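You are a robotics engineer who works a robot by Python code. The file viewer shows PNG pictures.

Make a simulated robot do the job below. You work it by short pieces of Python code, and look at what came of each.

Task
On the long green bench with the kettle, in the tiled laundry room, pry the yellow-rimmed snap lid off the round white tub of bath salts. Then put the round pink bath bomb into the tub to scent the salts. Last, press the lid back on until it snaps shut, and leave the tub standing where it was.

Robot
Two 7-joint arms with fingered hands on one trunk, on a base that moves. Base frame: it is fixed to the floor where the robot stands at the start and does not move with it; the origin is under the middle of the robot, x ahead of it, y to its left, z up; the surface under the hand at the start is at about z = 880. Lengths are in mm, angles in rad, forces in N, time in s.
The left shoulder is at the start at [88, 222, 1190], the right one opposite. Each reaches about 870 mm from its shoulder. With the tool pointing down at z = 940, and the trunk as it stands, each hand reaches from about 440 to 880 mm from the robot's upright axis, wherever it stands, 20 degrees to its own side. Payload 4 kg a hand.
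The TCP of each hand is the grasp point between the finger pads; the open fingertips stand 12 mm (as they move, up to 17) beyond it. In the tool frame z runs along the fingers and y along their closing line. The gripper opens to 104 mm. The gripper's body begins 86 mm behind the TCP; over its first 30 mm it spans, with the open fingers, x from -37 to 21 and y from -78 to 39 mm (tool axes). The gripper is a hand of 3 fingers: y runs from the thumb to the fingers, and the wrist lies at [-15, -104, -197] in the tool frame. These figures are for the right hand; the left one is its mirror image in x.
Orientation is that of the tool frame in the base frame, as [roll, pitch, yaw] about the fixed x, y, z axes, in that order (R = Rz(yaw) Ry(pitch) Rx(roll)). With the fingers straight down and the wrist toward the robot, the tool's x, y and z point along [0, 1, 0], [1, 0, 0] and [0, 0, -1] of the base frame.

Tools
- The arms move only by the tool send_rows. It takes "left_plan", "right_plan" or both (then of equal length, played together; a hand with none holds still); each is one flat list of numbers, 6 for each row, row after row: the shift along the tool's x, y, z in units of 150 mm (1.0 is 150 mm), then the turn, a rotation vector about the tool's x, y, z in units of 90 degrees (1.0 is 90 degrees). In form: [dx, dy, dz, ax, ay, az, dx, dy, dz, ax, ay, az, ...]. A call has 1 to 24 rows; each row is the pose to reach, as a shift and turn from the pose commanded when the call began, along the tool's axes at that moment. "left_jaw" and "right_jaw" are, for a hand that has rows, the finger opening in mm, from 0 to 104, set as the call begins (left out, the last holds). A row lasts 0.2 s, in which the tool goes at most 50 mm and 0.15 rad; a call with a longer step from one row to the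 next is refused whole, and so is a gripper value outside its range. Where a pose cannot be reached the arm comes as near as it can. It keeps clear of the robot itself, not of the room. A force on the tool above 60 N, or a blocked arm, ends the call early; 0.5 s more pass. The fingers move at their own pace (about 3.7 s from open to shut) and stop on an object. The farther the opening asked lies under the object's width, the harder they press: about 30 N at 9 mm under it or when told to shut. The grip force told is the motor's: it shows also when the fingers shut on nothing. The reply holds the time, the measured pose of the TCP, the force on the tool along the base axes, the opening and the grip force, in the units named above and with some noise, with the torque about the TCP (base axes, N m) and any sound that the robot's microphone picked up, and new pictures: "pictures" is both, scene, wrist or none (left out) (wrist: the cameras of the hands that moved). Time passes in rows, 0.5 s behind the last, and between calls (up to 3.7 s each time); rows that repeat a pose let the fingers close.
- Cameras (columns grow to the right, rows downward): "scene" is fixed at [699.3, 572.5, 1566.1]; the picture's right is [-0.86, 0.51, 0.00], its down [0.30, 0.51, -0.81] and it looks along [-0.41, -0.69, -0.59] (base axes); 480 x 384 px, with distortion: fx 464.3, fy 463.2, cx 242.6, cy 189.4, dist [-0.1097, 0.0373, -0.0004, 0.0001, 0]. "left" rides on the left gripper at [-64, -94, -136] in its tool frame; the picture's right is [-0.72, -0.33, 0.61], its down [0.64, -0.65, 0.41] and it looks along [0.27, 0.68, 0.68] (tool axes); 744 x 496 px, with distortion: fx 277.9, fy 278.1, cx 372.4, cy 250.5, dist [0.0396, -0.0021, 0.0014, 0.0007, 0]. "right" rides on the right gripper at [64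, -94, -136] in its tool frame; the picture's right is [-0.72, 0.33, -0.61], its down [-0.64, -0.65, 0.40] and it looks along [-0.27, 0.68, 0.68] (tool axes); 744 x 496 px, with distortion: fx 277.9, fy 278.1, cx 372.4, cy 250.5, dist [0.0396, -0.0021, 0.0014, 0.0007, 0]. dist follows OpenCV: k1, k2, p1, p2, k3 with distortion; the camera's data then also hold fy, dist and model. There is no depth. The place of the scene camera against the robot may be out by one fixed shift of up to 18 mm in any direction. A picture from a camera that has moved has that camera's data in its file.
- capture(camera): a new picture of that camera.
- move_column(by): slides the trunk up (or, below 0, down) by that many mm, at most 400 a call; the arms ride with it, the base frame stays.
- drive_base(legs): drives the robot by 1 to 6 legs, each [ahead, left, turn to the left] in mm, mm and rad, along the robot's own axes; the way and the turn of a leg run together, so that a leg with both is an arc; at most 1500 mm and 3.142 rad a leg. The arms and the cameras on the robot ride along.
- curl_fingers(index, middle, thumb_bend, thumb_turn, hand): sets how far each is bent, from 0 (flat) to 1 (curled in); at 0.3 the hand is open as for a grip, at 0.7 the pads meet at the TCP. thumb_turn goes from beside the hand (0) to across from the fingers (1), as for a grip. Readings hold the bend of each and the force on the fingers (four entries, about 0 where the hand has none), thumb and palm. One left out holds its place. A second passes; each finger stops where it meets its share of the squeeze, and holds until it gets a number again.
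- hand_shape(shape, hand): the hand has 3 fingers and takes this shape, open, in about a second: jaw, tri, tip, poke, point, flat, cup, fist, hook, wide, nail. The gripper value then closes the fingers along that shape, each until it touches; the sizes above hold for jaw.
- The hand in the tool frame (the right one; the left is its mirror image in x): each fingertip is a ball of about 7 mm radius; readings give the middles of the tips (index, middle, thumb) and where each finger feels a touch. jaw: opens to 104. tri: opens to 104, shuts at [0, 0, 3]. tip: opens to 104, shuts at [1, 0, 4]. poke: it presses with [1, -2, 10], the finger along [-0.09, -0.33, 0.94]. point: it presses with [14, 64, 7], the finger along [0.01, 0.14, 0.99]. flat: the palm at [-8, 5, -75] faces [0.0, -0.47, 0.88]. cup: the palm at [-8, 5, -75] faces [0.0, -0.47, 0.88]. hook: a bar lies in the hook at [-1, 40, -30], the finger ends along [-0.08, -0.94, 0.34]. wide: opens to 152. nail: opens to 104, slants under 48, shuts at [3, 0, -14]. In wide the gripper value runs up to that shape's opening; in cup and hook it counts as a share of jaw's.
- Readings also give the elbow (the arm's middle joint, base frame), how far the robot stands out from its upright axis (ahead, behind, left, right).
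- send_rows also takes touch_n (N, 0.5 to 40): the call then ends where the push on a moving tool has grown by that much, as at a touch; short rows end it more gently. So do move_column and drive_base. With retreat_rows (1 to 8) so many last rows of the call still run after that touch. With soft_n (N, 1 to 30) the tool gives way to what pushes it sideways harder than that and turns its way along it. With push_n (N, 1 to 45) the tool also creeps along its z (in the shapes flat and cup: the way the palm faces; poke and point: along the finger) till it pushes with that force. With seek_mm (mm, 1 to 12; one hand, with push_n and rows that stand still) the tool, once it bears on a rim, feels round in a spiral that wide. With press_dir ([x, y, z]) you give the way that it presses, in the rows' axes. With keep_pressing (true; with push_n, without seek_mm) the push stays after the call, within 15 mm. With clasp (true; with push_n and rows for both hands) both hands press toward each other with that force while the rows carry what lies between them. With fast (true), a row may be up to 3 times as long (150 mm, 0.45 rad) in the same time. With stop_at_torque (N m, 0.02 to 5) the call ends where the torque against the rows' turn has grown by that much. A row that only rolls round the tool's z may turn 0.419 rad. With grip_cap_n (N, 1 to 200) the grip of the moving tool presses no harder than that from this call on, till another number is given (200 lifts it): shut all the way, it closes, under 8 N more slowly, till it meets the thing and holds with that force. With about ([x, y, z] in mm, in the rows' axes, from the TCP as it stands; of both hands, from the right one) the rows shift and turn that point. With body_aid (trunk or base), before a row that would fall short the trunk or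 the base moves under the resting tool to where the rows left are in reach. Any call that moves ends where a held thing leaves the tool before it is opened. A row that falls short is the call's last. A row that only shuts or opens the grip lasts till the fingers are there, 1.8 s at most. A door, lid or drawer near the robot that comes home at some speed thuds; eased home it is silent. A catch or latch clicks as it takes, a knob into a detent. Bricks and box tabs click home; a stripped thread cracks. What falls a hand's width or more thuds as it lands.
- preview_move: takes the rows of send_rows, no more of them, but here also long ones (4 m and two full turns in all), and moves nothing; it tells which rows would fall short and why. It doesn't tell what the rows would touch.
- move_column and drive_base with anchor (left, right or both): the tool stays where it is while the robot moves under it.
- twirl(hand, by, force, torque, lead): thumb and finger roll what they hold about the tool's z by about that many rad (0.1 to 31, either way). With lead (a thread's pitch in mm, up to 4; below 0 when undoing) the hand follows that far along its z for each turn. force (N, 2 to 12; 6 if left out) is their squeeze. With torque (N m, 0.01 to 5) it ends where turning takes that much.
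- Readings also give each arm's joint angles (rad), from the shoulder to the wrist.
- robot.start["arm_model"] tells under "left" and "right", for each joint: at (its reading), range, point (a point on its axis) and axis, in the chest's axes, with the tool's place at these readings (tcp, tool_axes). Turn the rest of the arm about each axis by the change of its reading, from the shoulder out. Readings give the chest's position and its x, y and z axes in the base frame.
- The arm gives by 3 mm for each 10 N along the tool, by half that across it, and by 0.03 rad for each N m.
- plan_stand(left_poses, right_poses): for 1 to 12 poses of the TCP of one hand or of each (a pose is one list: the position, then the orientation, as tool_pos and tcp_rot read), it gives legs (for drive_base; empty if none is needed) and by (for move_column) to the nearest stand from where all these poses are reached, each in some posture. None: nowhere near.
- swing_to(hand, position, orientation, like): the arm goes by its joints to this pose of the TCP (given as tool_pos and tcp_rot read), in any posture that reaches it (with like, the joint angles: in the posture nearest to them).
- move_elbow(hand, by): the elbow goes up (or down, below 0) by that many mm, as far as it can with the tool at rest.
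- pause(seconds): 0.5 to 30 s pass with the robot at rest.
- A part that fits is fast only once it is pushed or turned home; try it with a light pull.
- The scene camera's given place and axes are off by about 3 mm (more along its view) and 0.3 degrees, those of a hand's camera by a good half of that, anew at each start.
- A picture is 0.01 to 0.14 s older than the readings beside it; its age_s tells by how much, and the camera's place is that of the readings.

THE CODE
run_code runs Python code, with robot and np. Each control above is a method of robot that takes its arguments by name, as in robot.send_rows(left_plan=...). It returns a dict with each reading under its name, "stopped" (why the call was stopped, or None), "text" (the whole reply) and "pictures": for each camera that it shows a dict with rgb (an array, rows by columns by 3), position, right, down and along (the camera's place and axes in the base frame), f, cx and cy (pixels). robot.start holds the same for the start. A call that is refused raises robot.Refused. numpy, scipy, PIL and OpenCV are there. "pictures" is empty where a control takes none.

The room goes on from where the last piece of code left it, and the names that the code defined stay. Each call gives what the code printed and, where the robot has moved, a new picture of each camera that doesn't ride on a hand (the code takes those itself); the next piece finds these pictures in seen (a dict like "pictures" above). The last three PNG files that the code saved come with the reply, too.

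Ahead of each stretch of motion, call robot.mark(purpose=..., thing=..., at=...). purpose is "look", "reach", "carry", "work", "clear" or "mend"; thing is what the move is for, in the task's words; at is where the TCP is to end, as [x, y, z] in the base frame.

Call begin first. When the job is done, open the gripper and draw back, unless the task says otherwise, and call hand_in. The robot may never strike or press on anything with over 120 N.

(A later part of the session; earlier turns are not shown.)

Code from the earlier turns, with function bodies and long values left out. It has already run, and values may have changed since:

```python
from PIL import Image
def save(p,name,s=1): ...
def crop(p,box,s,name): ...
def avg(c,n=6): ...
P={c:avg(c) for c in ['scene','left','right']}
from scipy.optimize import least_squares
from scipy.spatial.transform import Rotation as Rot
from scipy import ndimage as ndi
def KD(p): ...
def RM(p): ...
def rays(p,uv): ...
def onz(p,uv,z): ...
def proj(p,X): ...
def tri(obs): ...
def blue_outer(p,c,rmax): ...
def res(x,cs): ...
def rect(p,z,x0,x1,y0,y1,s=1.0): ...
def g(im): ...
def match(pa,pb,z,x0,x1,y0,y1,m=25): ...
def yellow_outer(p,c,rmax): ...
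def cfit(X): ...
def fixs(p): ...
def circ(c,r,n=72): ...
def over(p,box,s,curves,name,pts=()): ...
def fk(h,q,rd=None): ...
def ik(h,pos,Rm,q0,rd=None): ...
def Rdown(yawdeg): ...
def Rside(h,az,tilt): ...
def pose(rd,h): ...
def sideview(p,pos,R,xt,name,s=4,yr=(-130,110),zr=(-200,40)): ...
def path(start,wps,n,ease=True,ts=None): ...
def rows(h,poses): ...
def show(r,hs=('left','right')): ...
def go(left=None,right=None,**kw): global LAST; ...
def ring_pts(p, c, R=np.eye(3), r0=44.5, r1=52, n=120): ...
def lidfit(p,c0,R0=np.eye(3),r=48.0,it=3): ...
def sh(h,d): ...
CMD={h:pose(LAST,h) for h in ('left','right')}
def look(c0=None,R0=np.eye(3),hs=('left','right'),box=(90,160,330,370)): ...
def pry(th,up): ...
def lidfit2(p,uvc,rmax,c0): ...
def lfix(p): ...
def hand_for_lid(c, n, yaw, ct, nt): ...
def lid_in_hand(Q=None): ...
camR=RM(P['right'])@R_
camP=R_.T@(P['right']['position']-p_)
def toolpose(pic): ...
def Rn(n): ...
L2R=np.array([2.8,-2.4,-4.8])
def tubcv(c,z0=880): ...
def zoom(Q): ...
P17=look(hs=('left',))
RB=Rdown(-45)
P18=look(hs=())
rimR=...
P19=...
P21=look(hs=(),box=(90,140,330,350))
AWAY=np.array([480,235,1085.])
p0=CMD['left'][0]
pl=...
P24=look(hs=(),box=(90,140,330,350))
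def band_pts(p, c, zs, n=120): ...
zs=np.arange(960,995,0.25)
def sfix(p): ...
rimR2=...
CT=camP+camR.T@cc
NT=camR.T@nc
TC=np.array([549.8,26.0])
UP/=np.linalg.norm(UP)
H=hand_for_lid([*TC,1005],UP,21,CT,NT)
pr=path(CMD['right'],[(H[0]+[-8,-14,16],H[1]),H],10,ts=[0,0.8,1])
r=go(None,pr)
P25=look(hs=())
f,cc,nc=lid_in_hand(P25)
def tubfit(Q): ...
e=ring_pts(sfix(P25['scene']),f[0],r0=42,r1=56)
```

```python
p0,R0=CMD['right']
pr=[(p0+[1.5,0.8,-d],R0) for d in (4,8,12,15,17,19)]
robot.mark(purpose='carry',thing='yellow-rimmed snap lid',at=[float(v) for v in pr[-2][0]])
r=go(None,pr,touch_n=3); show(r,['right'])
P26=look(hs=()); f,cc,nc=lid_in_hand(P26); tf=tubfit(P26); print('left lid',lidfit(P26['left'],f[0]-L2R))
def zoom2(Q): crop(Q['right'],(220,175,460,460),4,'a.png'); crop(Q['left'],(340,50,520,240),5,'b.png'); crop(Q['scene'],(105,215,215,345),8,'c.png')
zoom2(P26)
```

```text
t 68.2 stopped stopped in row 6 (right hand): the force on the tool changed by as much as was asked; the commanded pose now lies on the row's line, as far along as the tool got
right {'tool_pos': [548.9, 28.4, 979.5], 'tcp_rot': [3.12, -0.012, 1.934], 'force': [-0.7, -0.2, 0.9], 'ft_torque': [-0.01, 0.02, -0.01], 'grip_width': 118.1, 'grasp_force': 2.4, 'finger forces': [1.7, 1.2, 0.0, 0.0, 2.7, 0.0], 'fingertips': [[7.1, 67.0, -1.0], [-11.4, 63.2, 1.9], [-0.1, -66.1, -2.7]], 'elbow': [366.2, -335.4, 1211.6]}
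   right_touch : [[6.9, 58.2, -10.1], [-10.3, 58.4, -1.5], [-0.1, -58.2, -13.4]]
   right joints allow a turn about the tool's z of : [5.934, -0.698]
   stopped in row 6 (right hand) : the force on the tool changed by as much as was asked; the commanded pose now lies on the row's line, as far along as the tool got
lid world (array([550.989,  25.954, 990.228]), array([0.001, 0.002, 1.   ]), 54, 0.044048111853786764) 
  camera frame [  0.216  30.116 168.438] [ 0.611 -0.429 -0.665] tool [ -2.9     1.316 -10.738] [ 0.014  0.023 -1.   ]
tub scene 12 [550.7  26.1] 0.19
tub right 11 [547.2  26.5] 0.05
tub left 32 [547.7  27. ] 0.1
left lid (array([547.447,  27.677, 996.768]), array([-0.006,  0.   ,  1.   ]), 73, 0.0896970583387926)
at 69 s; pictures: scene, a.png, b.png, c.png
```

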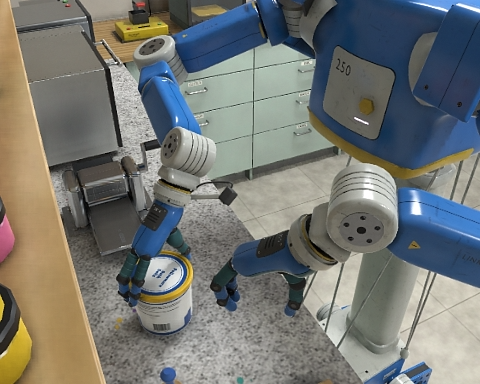

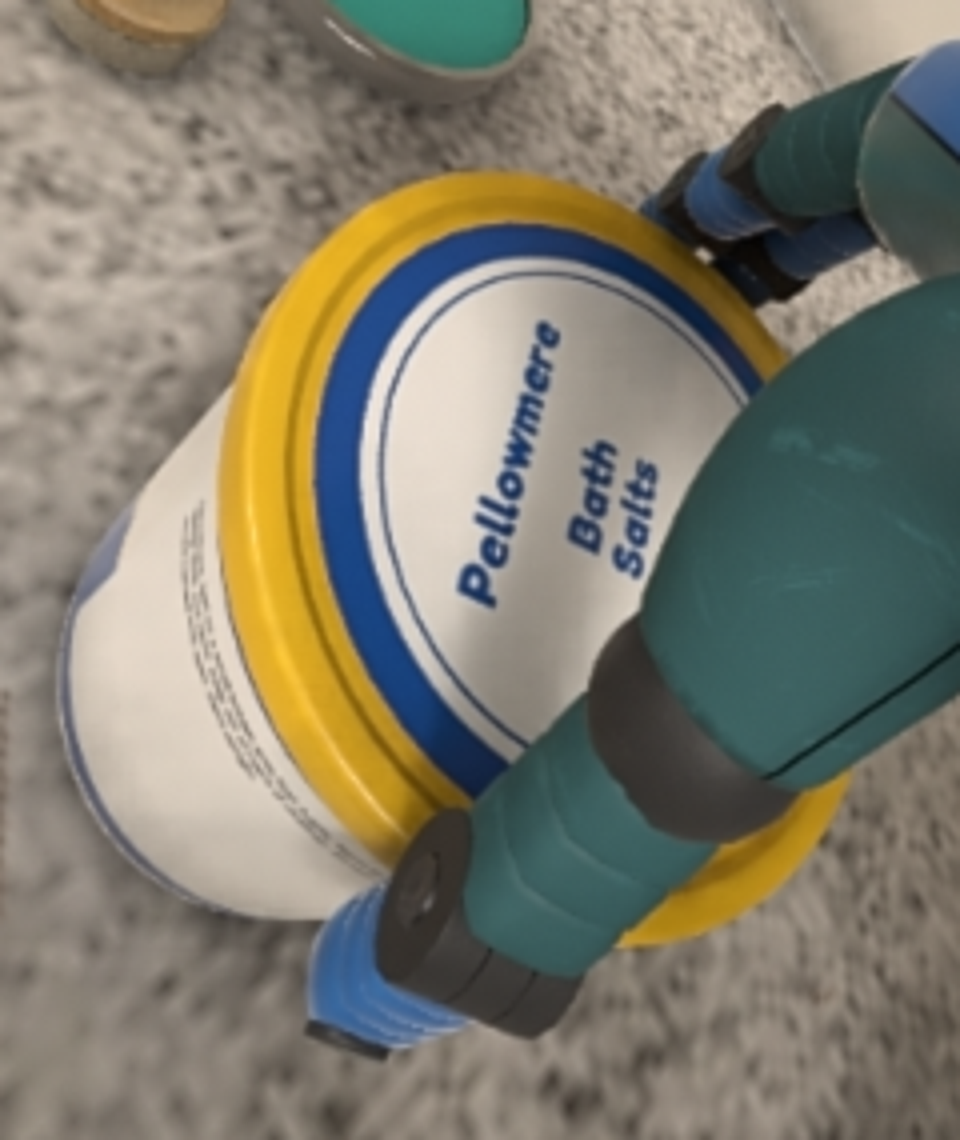

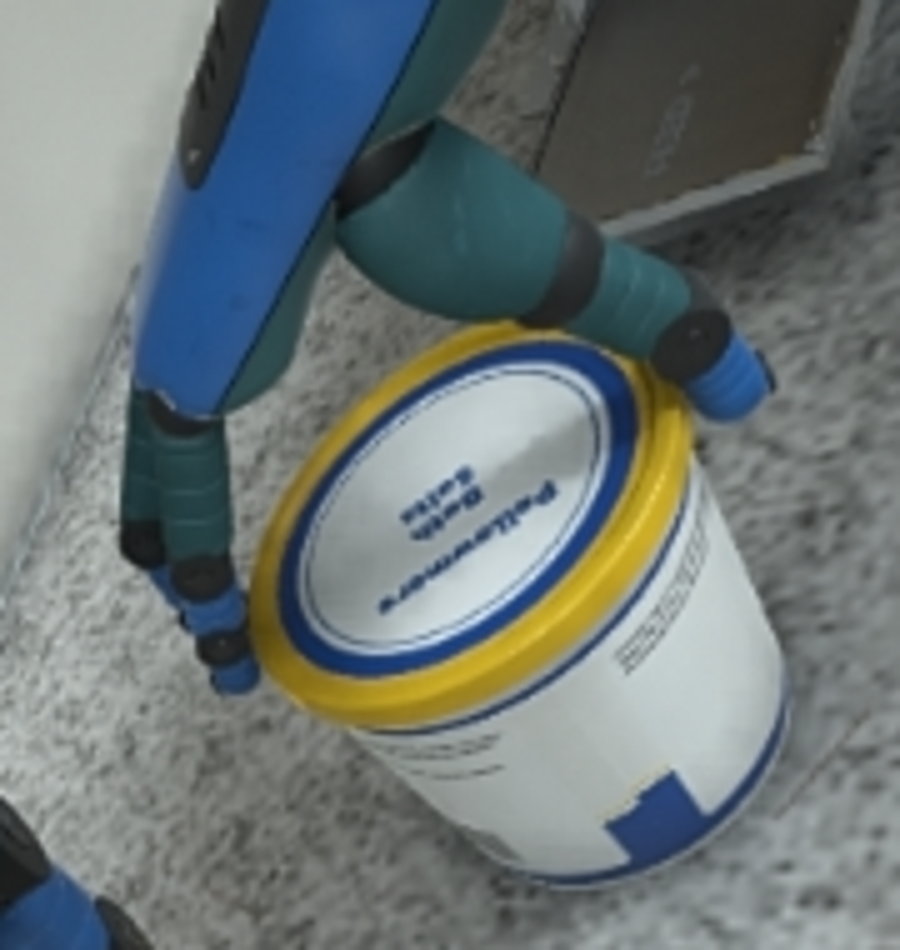

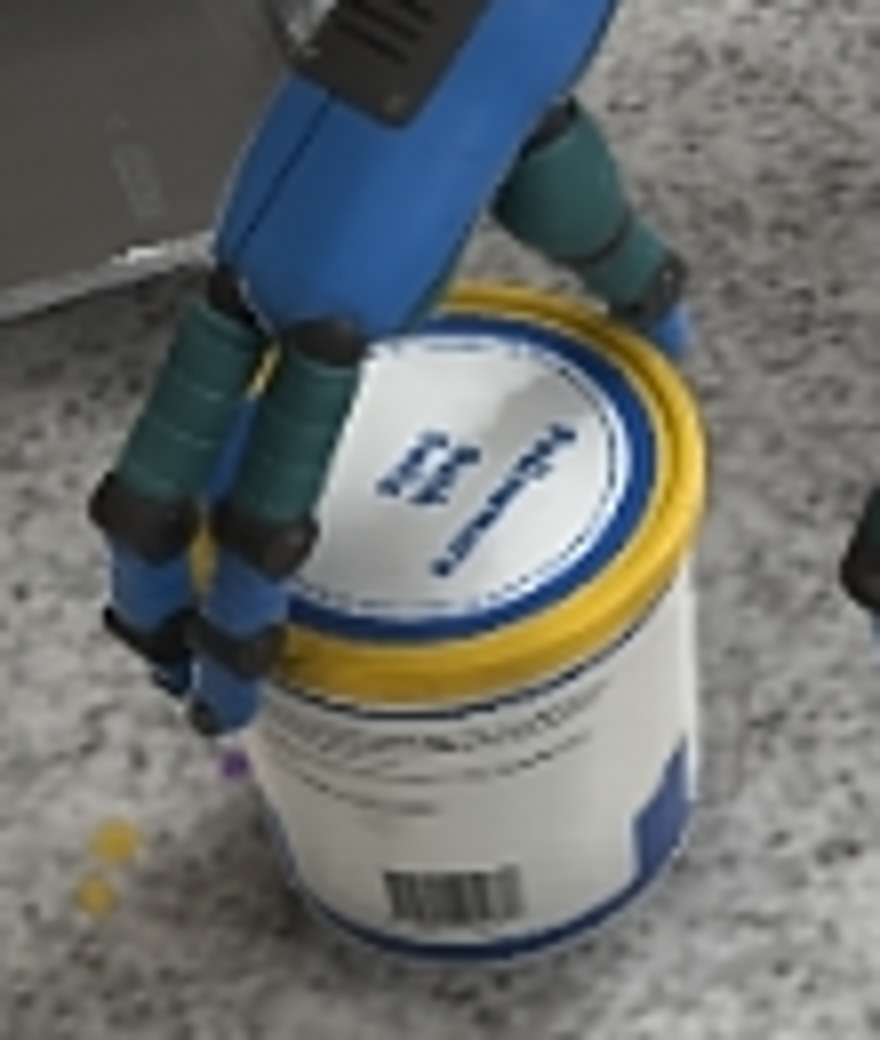

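```python
p0,R0=CMD['right']
robot.mark(purpose='work',thing='yellow-rimmed snap lid',at=[float(p0[0]),float(p0[1]),float(p0[2]-3)])
r=go(None,[(p0,R0)]*8,right_jaw=100,grip_cap_n=25,push_n=35); show(r,['right']); print(r['text'][-400:])
P27=look(hs=()); CT=np.array([-1.5,1,-11]); f,cc,nc=lid_in_hand(P27); tf=tubfit(P27); print('left lid',lidfit(P27['left'],[547.5,27.6,996]))
zoom2(P27)
```

```text
t 71.5 stopped None
right {'tool_pos': [547.5, 28.1, 975.8], 'tcp_rot': [3.105, -0.018, 1.937], 'force': [-5.6, -5.2, 35.1], 'ft_torque': [-0.03, 0.3, -0.01], 'grip_width': 111.9, 'grasp_force': 25.4, 'finger forces': [24.7, 8.6, 0.1, 0.1, 42.4, 0.0], 'fingertips': [[6.3, 65.7, -1.1], [-10.9, 61.9, 1.5], [-0.8, -62.4, -0.1]], 'elbow': [368.3, -333.8, 1206.4]}
   left_mean force : [-0.02, -0.05, 0.07]
   right_mean force : [-5.53, -4.76, 33.5]
   right_touch : [[6.0, 59.8, -13.1], [-11.3, 60.2, -3.5], [0.9, -55.7, -16.2]]
   right joints allow a turn about the tool's z of : [3.491, -0.698]
   heard : snap
0.625, -1.286, 1.812, -2.564, 1.147, -1.962]
right_elbow: [368.3, -333.8, 1206.4]
right joints allow a turn about the tool's z of: [3.491, -0.698]
trunk travel left (down, up): [-724.0, 216.0]
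robot x, y, heading: [2.3, -3.1, 0.009]
stands out: [627.0, 306.0, 592.0, 393.0]
chest position: [-5.1, -0.8, 1308.2]
chest axes: [[1.0, 0.0, 0.0046], [0.0, 1.0, 0.0008], [-0.0046, -0.0008, 1.0]]
heard: snap
lid world (array([552.063,  26.83 , 987.482]), array([ 0.001, -0.004,  1.   ]), 52, 0.04616370292627536) 
  camera frame [  3.123  28.021 168.214] [ 0.614 -0.437 -0.658] tool [ -2.609   4.232 -11.584] [ 0.014  0.036 -0.999]
tub scene 16 [551.3  32.5] 0.27
tub right 12 [546.6  26.2] 0.04
tub left 23 [548.4  26.1] 0.13
left lid (array([547.811,  26.809, 995.903]), array([-0.007,  0.   ,  1.   ]), 63, 0.07874021981263724)
at 72 s; pictures: scene, a.png, b.png, c.png
```

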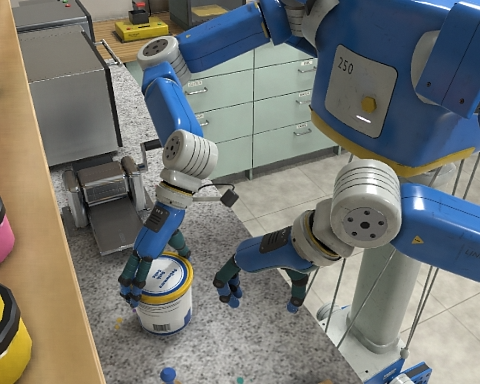

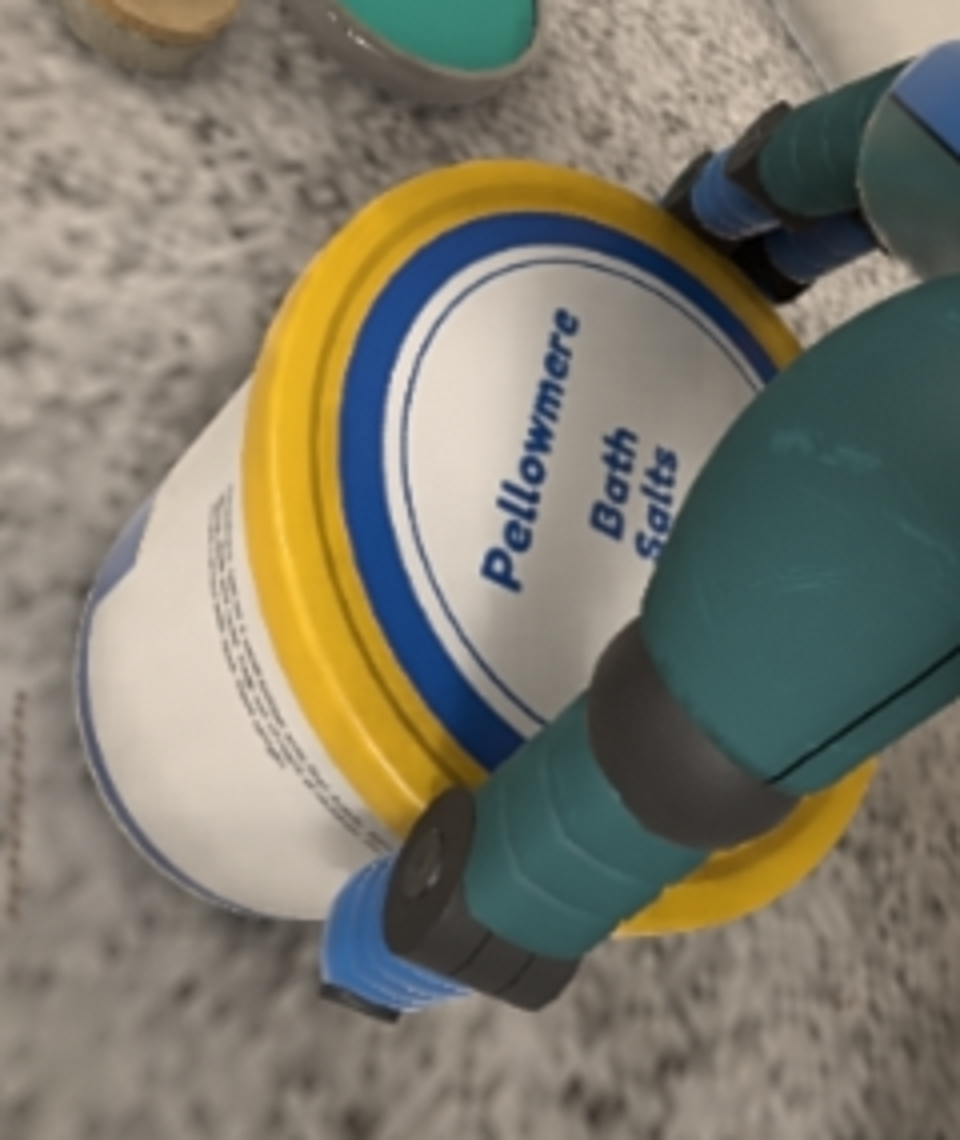

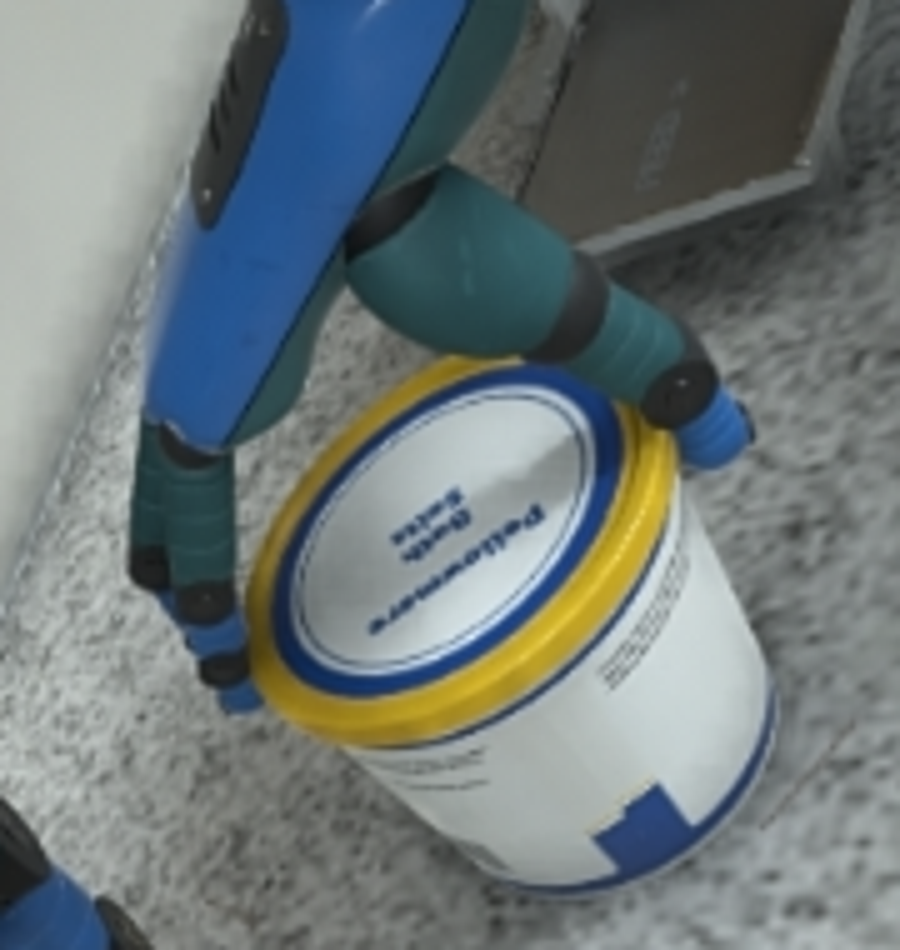

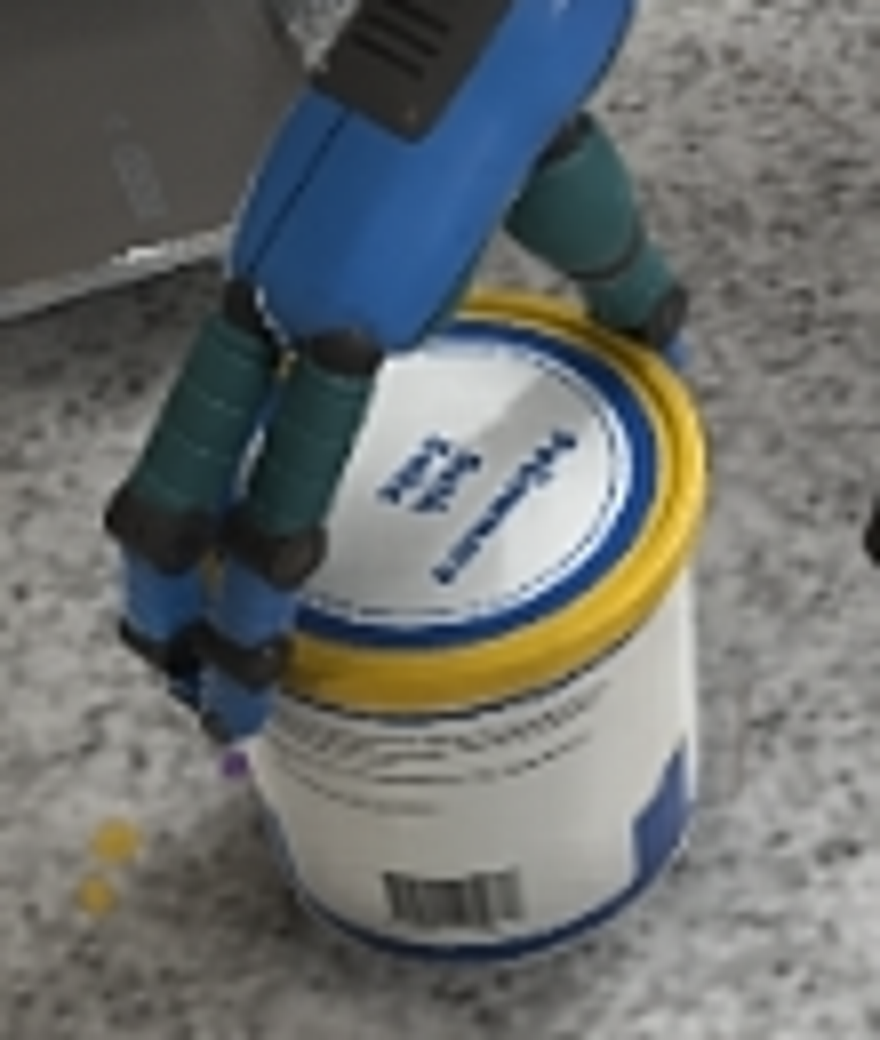

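```python
p0,R0=CMD['right']
robot.mark(purpose='work',thing='yellow-rimmed snap lid',at=[float(p0[0]),float(p0[1]),float(p0[2]+5)])
r=go(None,path(CMD['right'],[(p0+[0,0,14],R0)],5),grip_cap_n=8); show(r,['right'])
for k in range(3):
    fz=r['right_force'][2]
    if fz<-1.8 or r['stopped'] or 'heard' in r or r['right_tool_pos'][2]>984: break
    p0,R0=CMD['right']; d=float(np.clip((fz+3)*0.4,2,5))
    r=go(None,[(p0+[0,0,d/2],R0),(p0+[0,0,d],R0)]); show(r,['right'])
P28=look(hs=()); CT=np.array([-1.5,1,-9]); f,cc,nc=lid_in_hand(P28); tf=tubfit(P28); print('left lid',lidfit(P28['left'],[547.5,27.6,996]))
zoom2(P28)
```

```text
t 73.8 stopped None
right {'tool_pos': [549.7, 29.3, 975.7], 'tcp_rot': [3.108, -0.016, 1.936], 'force': [-3.3, -2.1, 12.4], 'ft_torque': [0.11, -0.1, 0.0], 'grip_width': 113.6, 'grasp_force': 7.9, 'finger forces': [11.1, 2.8, 0.0, 0.0, 15.6, 0.0], 'fingertips': [[6.3, 65.7, -1.1], [-10.9, 61.9, 1.5], [-0.5, -64.3, -1.0]], 'elbow': [367.8, -337.2, 1208.1]}
   right_touch : [[6.2, 58.8, -13.1], [-10.6, 57.6, -4.4], [-0.1, -57.4, -14.4]]
   right joints allow a turn about the tool's z of : [5.934, -0.698]
t 74.6 stopped None
right {'tool_pos': [550.2, 28.5, 977.4], 'tcp_rot': [3.11, -0.014, 1.937], 'force': [-0.1, 0.1, 6.2], 'ft_torque': [0.14, -0.14, 0.03], 'grip_width': 113.0, 'grasp_force': 8.6, 'finger forces': [9.2, 3.3, 0.0, 0.0, 11.9, 0.0], 'fingertips': [[6.3, 65.7, -1.1], [-10.9, 61.9, 1.5], [0.9, -64.0, -0.8]], 'elbow': [367.7, -339.3, 1206.5]}
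   right_touch : [[7.2, 59.0, -11.9], [-11.1, 58.6, -3.0], [1.5, -56.7, -14.7]]
   right joints allow a turn about the tool's z of : [5.934, -0.698]
t 75.6 stopped None
right {'tool_pos': [551.1, 27.8, 977.4], 'tcp_rot': [3.116, -0.011, 1.936], 'force': [-1.2, 0.9, 0.9], 'ft_torque': [0.06, -0.12, 0.04], 'grip_width': 112.7, 'grasp_force': 8.2, 'finger forces': [8.8, 3.7, 0.0, 0.0, 11.5, 0.0], 'fingertips': [[6.3, 65.7, -1.1], [-10.9, 61.9, 1.5], [0.9, -64.0, -0.8]], 'elbow': [369.4, -336.1, 1209.6]}
   right_touch : [[7.2, 59.1, -11.5], [-10.2, 58.0, -1.8], [0.7, -56.9, -14.5]]
   right joints allow a turn about the tool's z of : [5.934, -0.698]
t 76.5 stopped None
right {'tool_pos': [550.2, 26.9, 979.4], 'tcp_rot': [3.119, -0.012, 1.936], 'force': [-0.1, 0.4, -1.6], 'ft_torque': [0.08, -0.04, 0.02], 'grip_width': 112.5, 'grasp_force': 7.9, 'finger forces': [8.7, 3.8, 0.0, 0.0, 12.0, 0.1], 'fingertips': [[6.3, 65.7, -1.1], [-11.2, 62.2, 2.9], [0.2, -64.1, -0.9]], 'elbow': [368.0, -338.3, 1214.6]}
   right_touch : [[7.4, 59.7, -11.0], [-10.8, 58.2, -1.9], [1.0, -57.1, -13.3]]
   right joints allow a turn about the tool's z of : [5.934, -0.698]
lid world (array([552.846,  26.159, 987.586]), array([ 0.007, -0.003,  1.   ]), 53, 0.04814495479902092) 
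  camera frame [  0.85   29.081 168.606] [ 0.618 -0.43  -0.659] tool [-1.539  2.392 -8.153] [ 0.007  0.028 -1.   ]
tub scene 14 [551.9  32.5] 0.27
tub right 10 [548.   27.1] 0.13
tub left 22 [550.6  25. ] 0.13
left lid (array([549.18 ,  26.869, 997.218]), array([-0.001,  0.004,  1.   ]), 72, 0.09918786757155473)
at 77 s; pictures: scene, a.png, b.png, c.png
```

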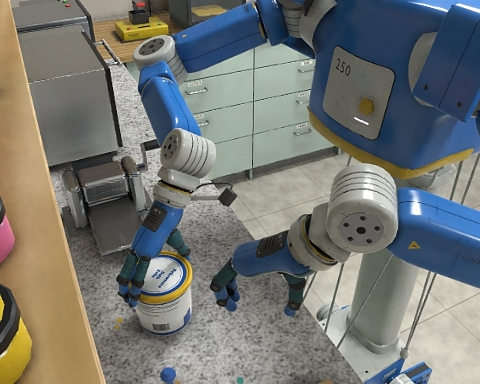

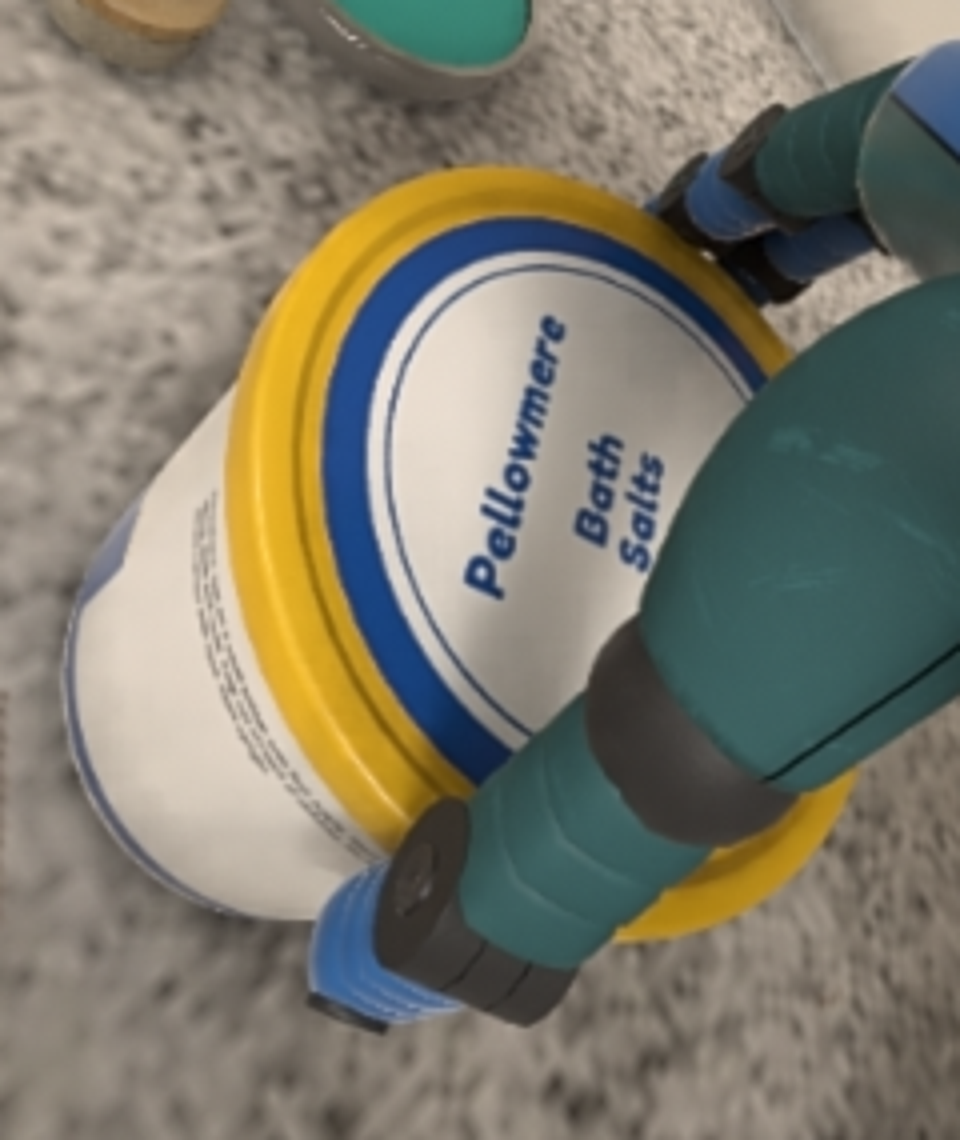

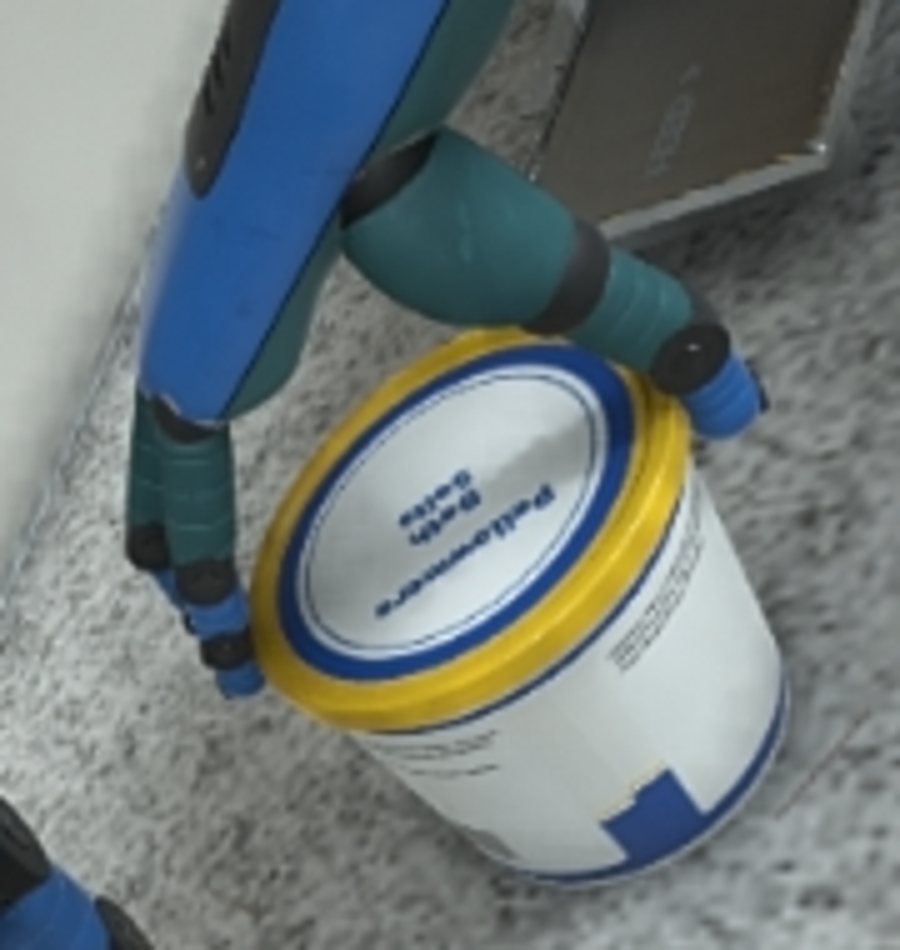

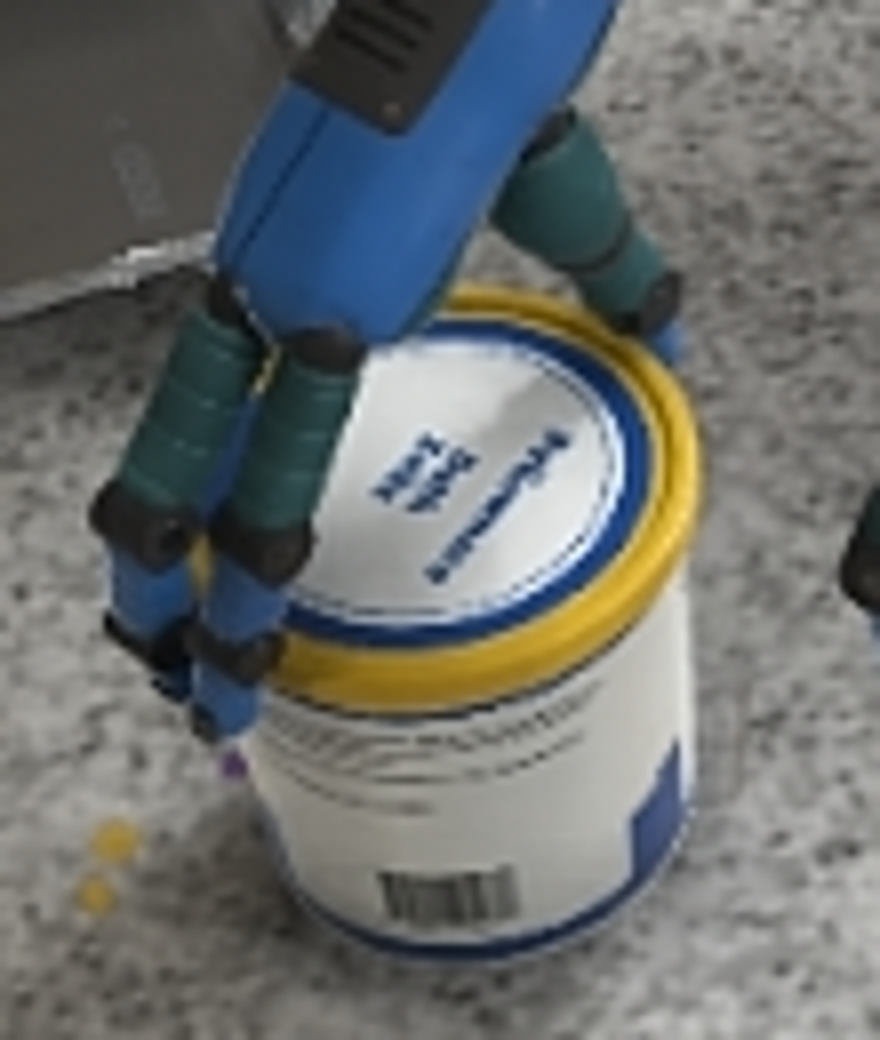

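```python
r=robot.pause(seconds=0.6); LAST=r; print(r['right_mean force'],r.get('heard'))
if r['right_mean force'][2]<-0.9 and 'heard' not in r:
    END=np.array([480,-110,1110.])
    robot.mark(purpose='clear',thing='yellow-rimmed snap lid',at=[float(v) for v in END])
    CMD['right']=pose(r,'right'); p0,R0=CMD['right']
    pr=[(p0,R0)]*3+path((p0,R0),[(p0+[0,0,40],R0),(END,R0)],10,ts=[0,0.35,1])
    r=go([CMD['left']]*len(pr),pr,right_jaw=134,left_jaw=104,grip_cap_n=200); show(r)
P29=look(hs=())
for c in ('left','right'): print(c,lidfit(P29[c],[551,26,990]))
print('scene now',lidfit(fixs(P29['scene']),[551,24,990]),'start',lidfit(fixs(P['scene']),[555,29,990]))
a=Image.fromarray(np.hstack([P['scene']['rgb'][240:350,110:210],P29['scene']['rgb'][240:350,110:210]])); a.resize((1600,880),Image.BICUBIC).save('a.png')
```

```text
[-0.53, -0.16, -1.27] None
t 85.9 stopped None
left {'tool_pos': [480.0, 233.6, 1083.9], 'tcp_rot': [3.14, 0.001, 0.783], 'force': [-0.2, -0.7, 0.3], 'ft_torque': [-0.01, 0.02, 0.0], 'grip_width': 103.9, 'grasp_force': 0.1, 'finger forces': [0.1, 0.1, 0.1, 0.0, 0.0, 0.1], 'fingertips': [[-6.0, 57.7, 3.0], [10.8, 59.6, 3.6], [-0.1, -58.7, 2.3]], 'elbow': [171.3, 515.0, 1209.3]}
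right {'tool_pos': [482.1, -109.8, 1107.4], 'tcp_rot': [3.12, -0.013, 1.933], 'force': [-0.4, -0.9, 0.4], 'ft_torque': [0.01, 0.03, 0.01], 'grip_width': 133.3, 'grasp_force': 0.1, 'finger forces': [0.1, 0.1, 0.0, 0.1, 0.0, 0.0], 'fingertips': [[6.4, 74.1, -6.6], [-11.5, 74.0, -5.6], [0.2, -74.4, -7.5]], 'elbow': [288.0, -472.3, 1306.2]}
   left joints allow a turn about the tool's z of : [3.316, -2.443]
   right joints allow a turn about the tool's z of : [5.411, -0.524]
left (array([550.96 ,  28.214, 996.374]), array([-0.005,  0.003,  1.   ]), 120, 0.08789574955978097)
right (array([553.365,  26.146, 988.098]), array([-0.003, -0.002,  1.   ]), 120, 0.06986237371982185)
scene now (array([551.685,  17.963, 985.518]), array([-0.   ,  0.001,  1.   ]), 120, 0.13579743641080455) start (array([554.329,  23.45 , 985.824]), array([-0.004, -0.003,  1.   ]), 120, 0.14505900099839408)
at 86 s; pictures: scene, left.png, right.png, a.png
```

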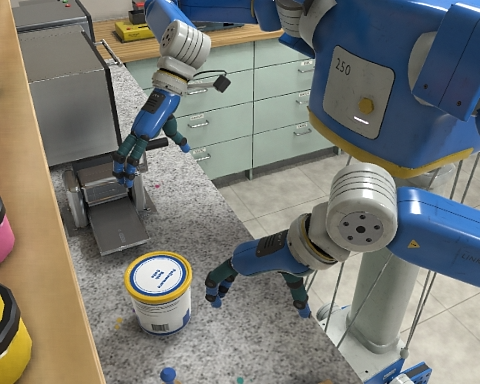

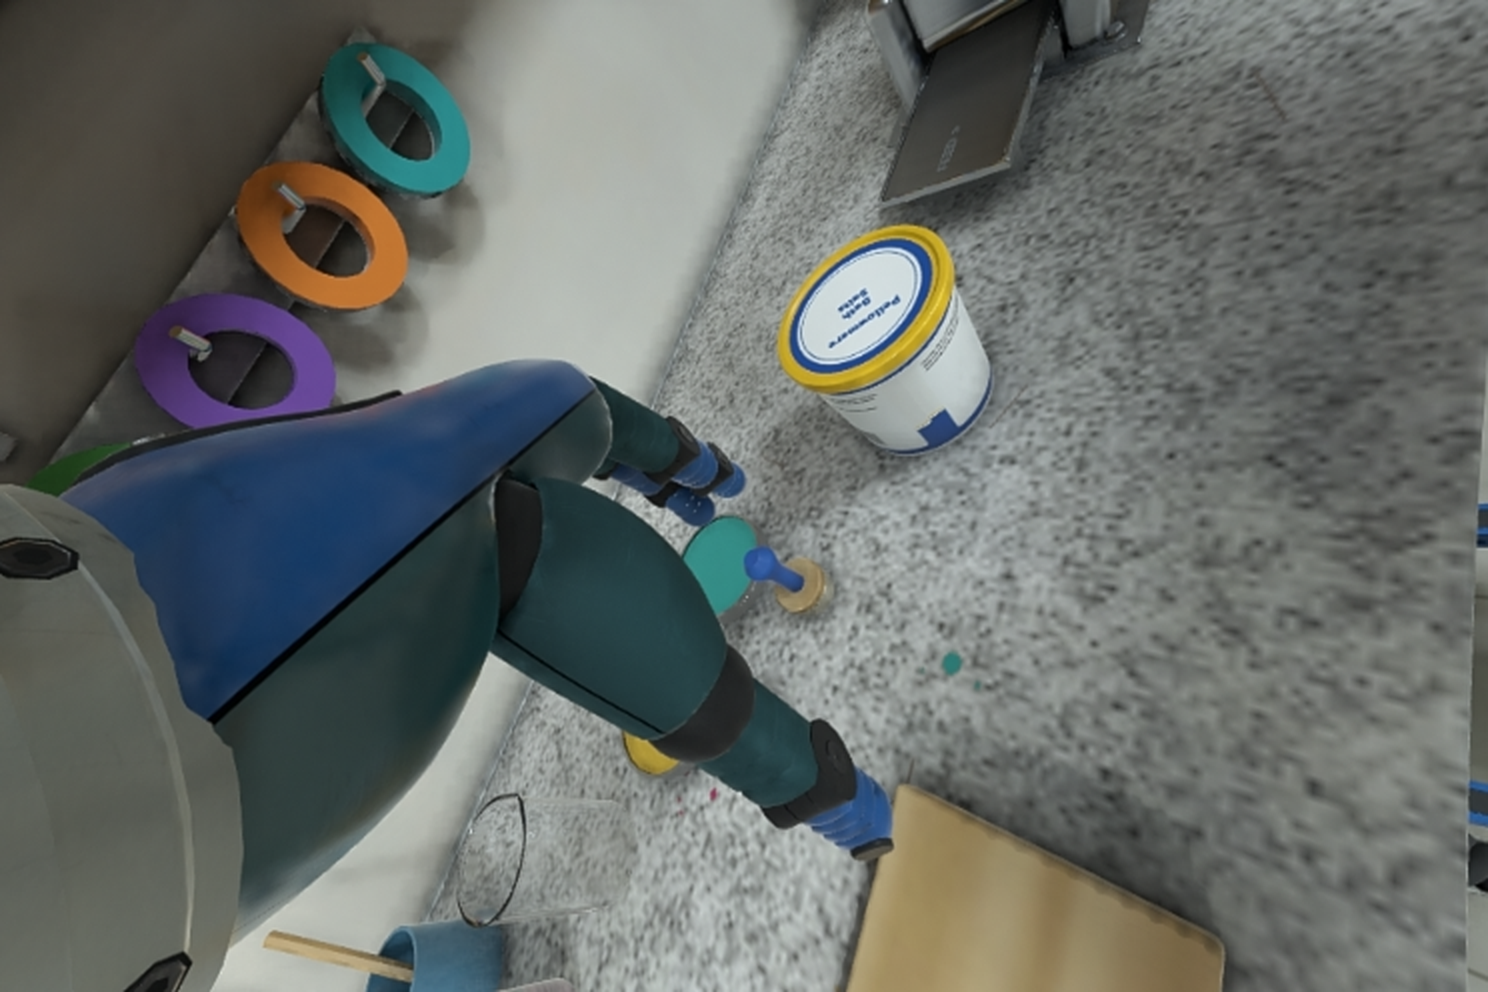

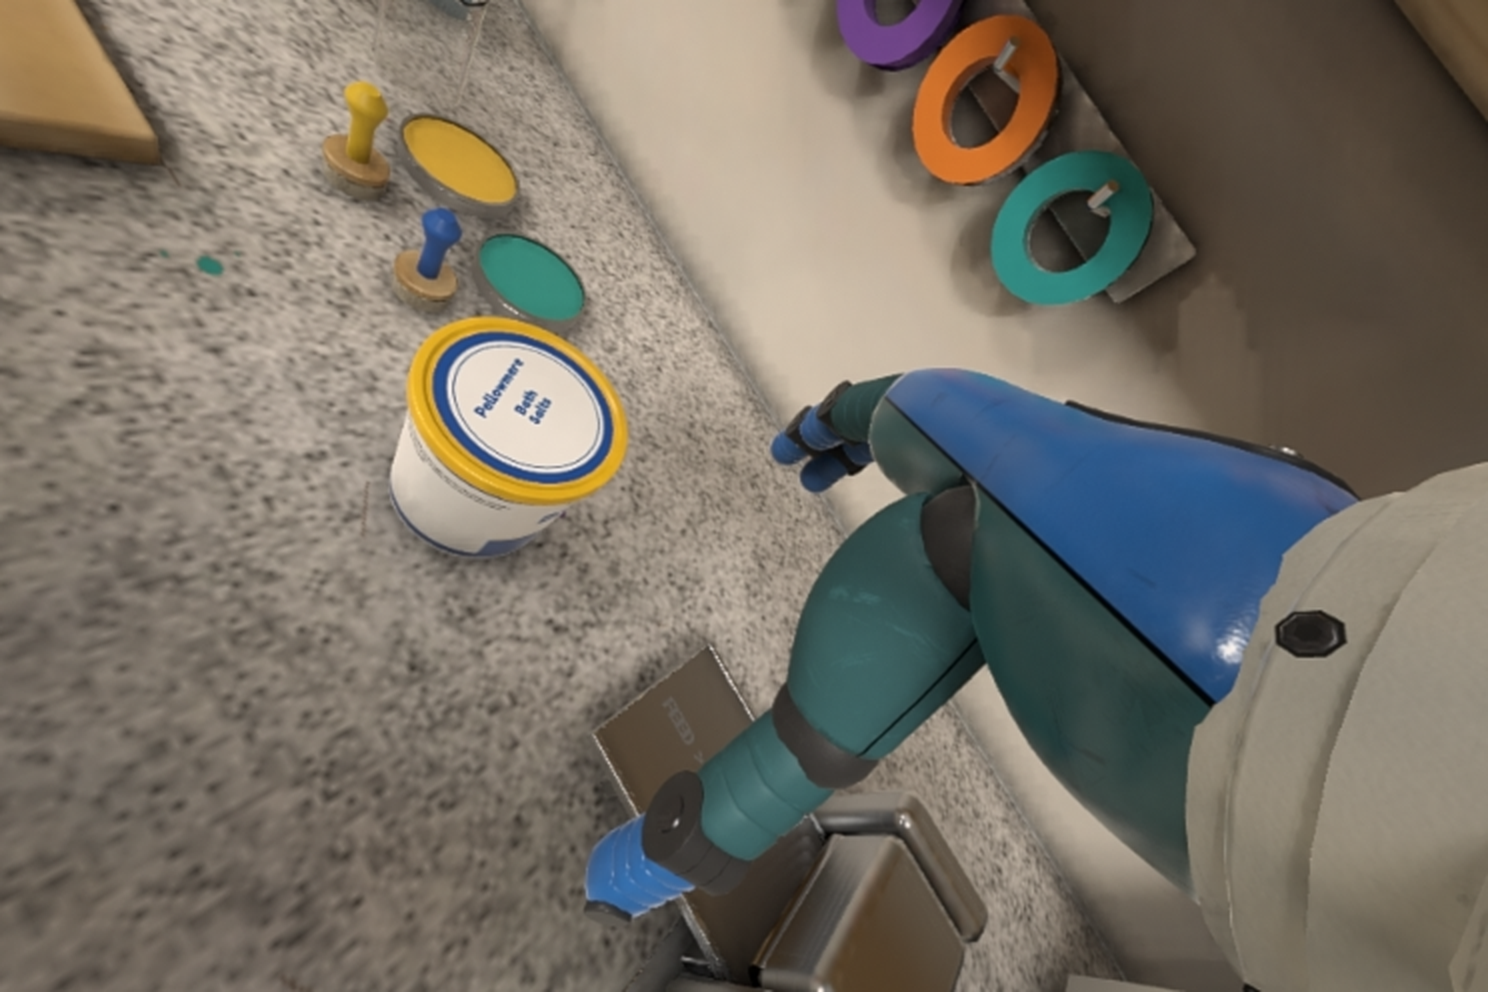

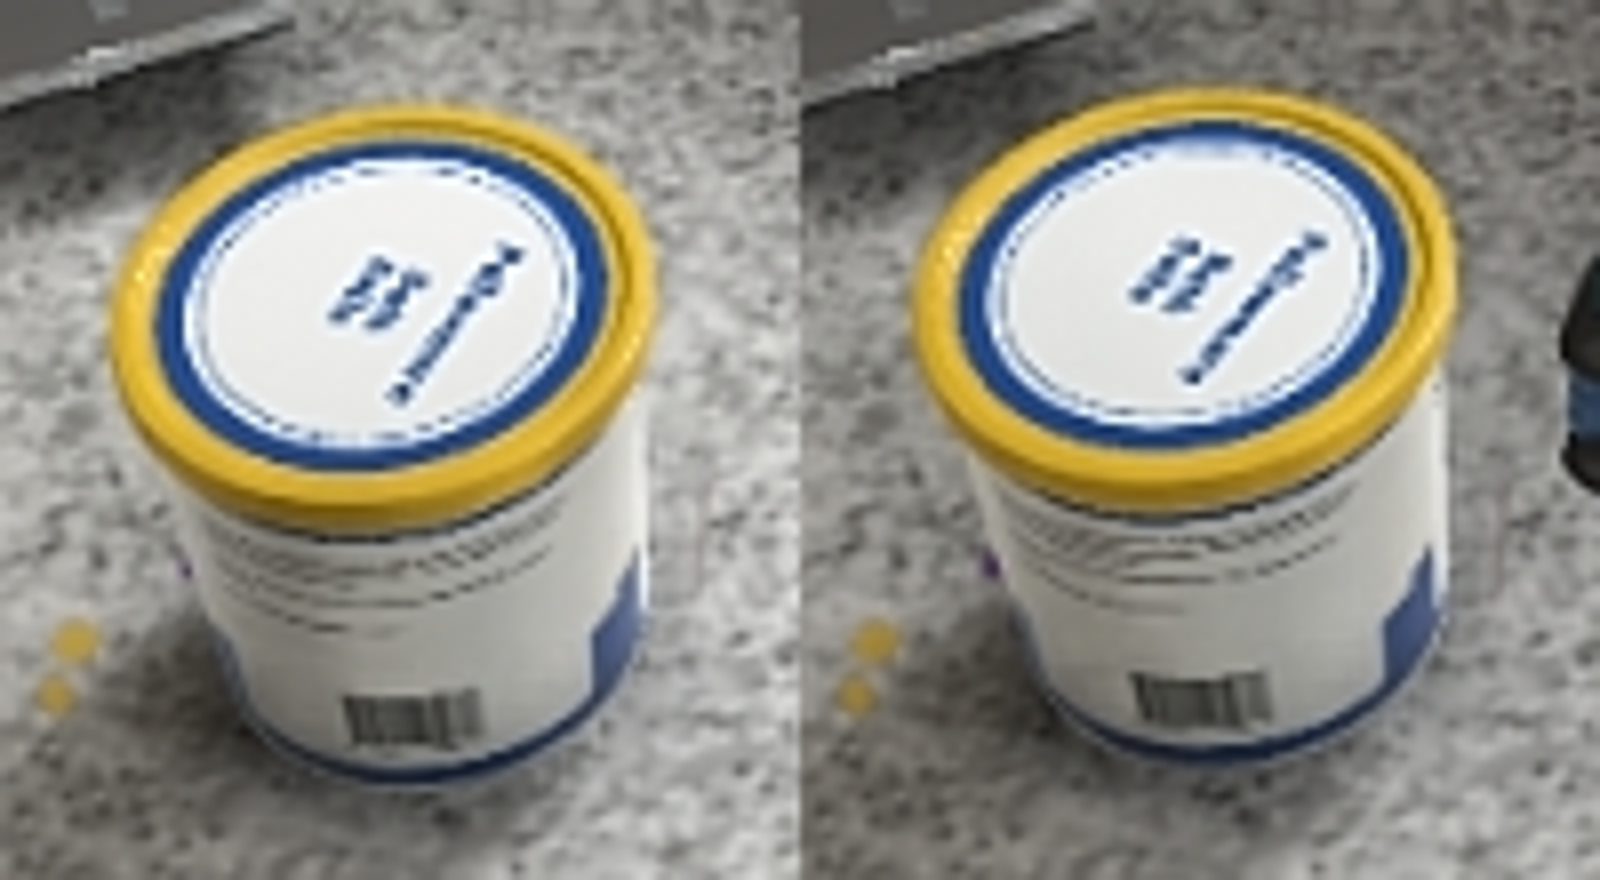

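Request:
hand_in()

```text
Handed in.
```

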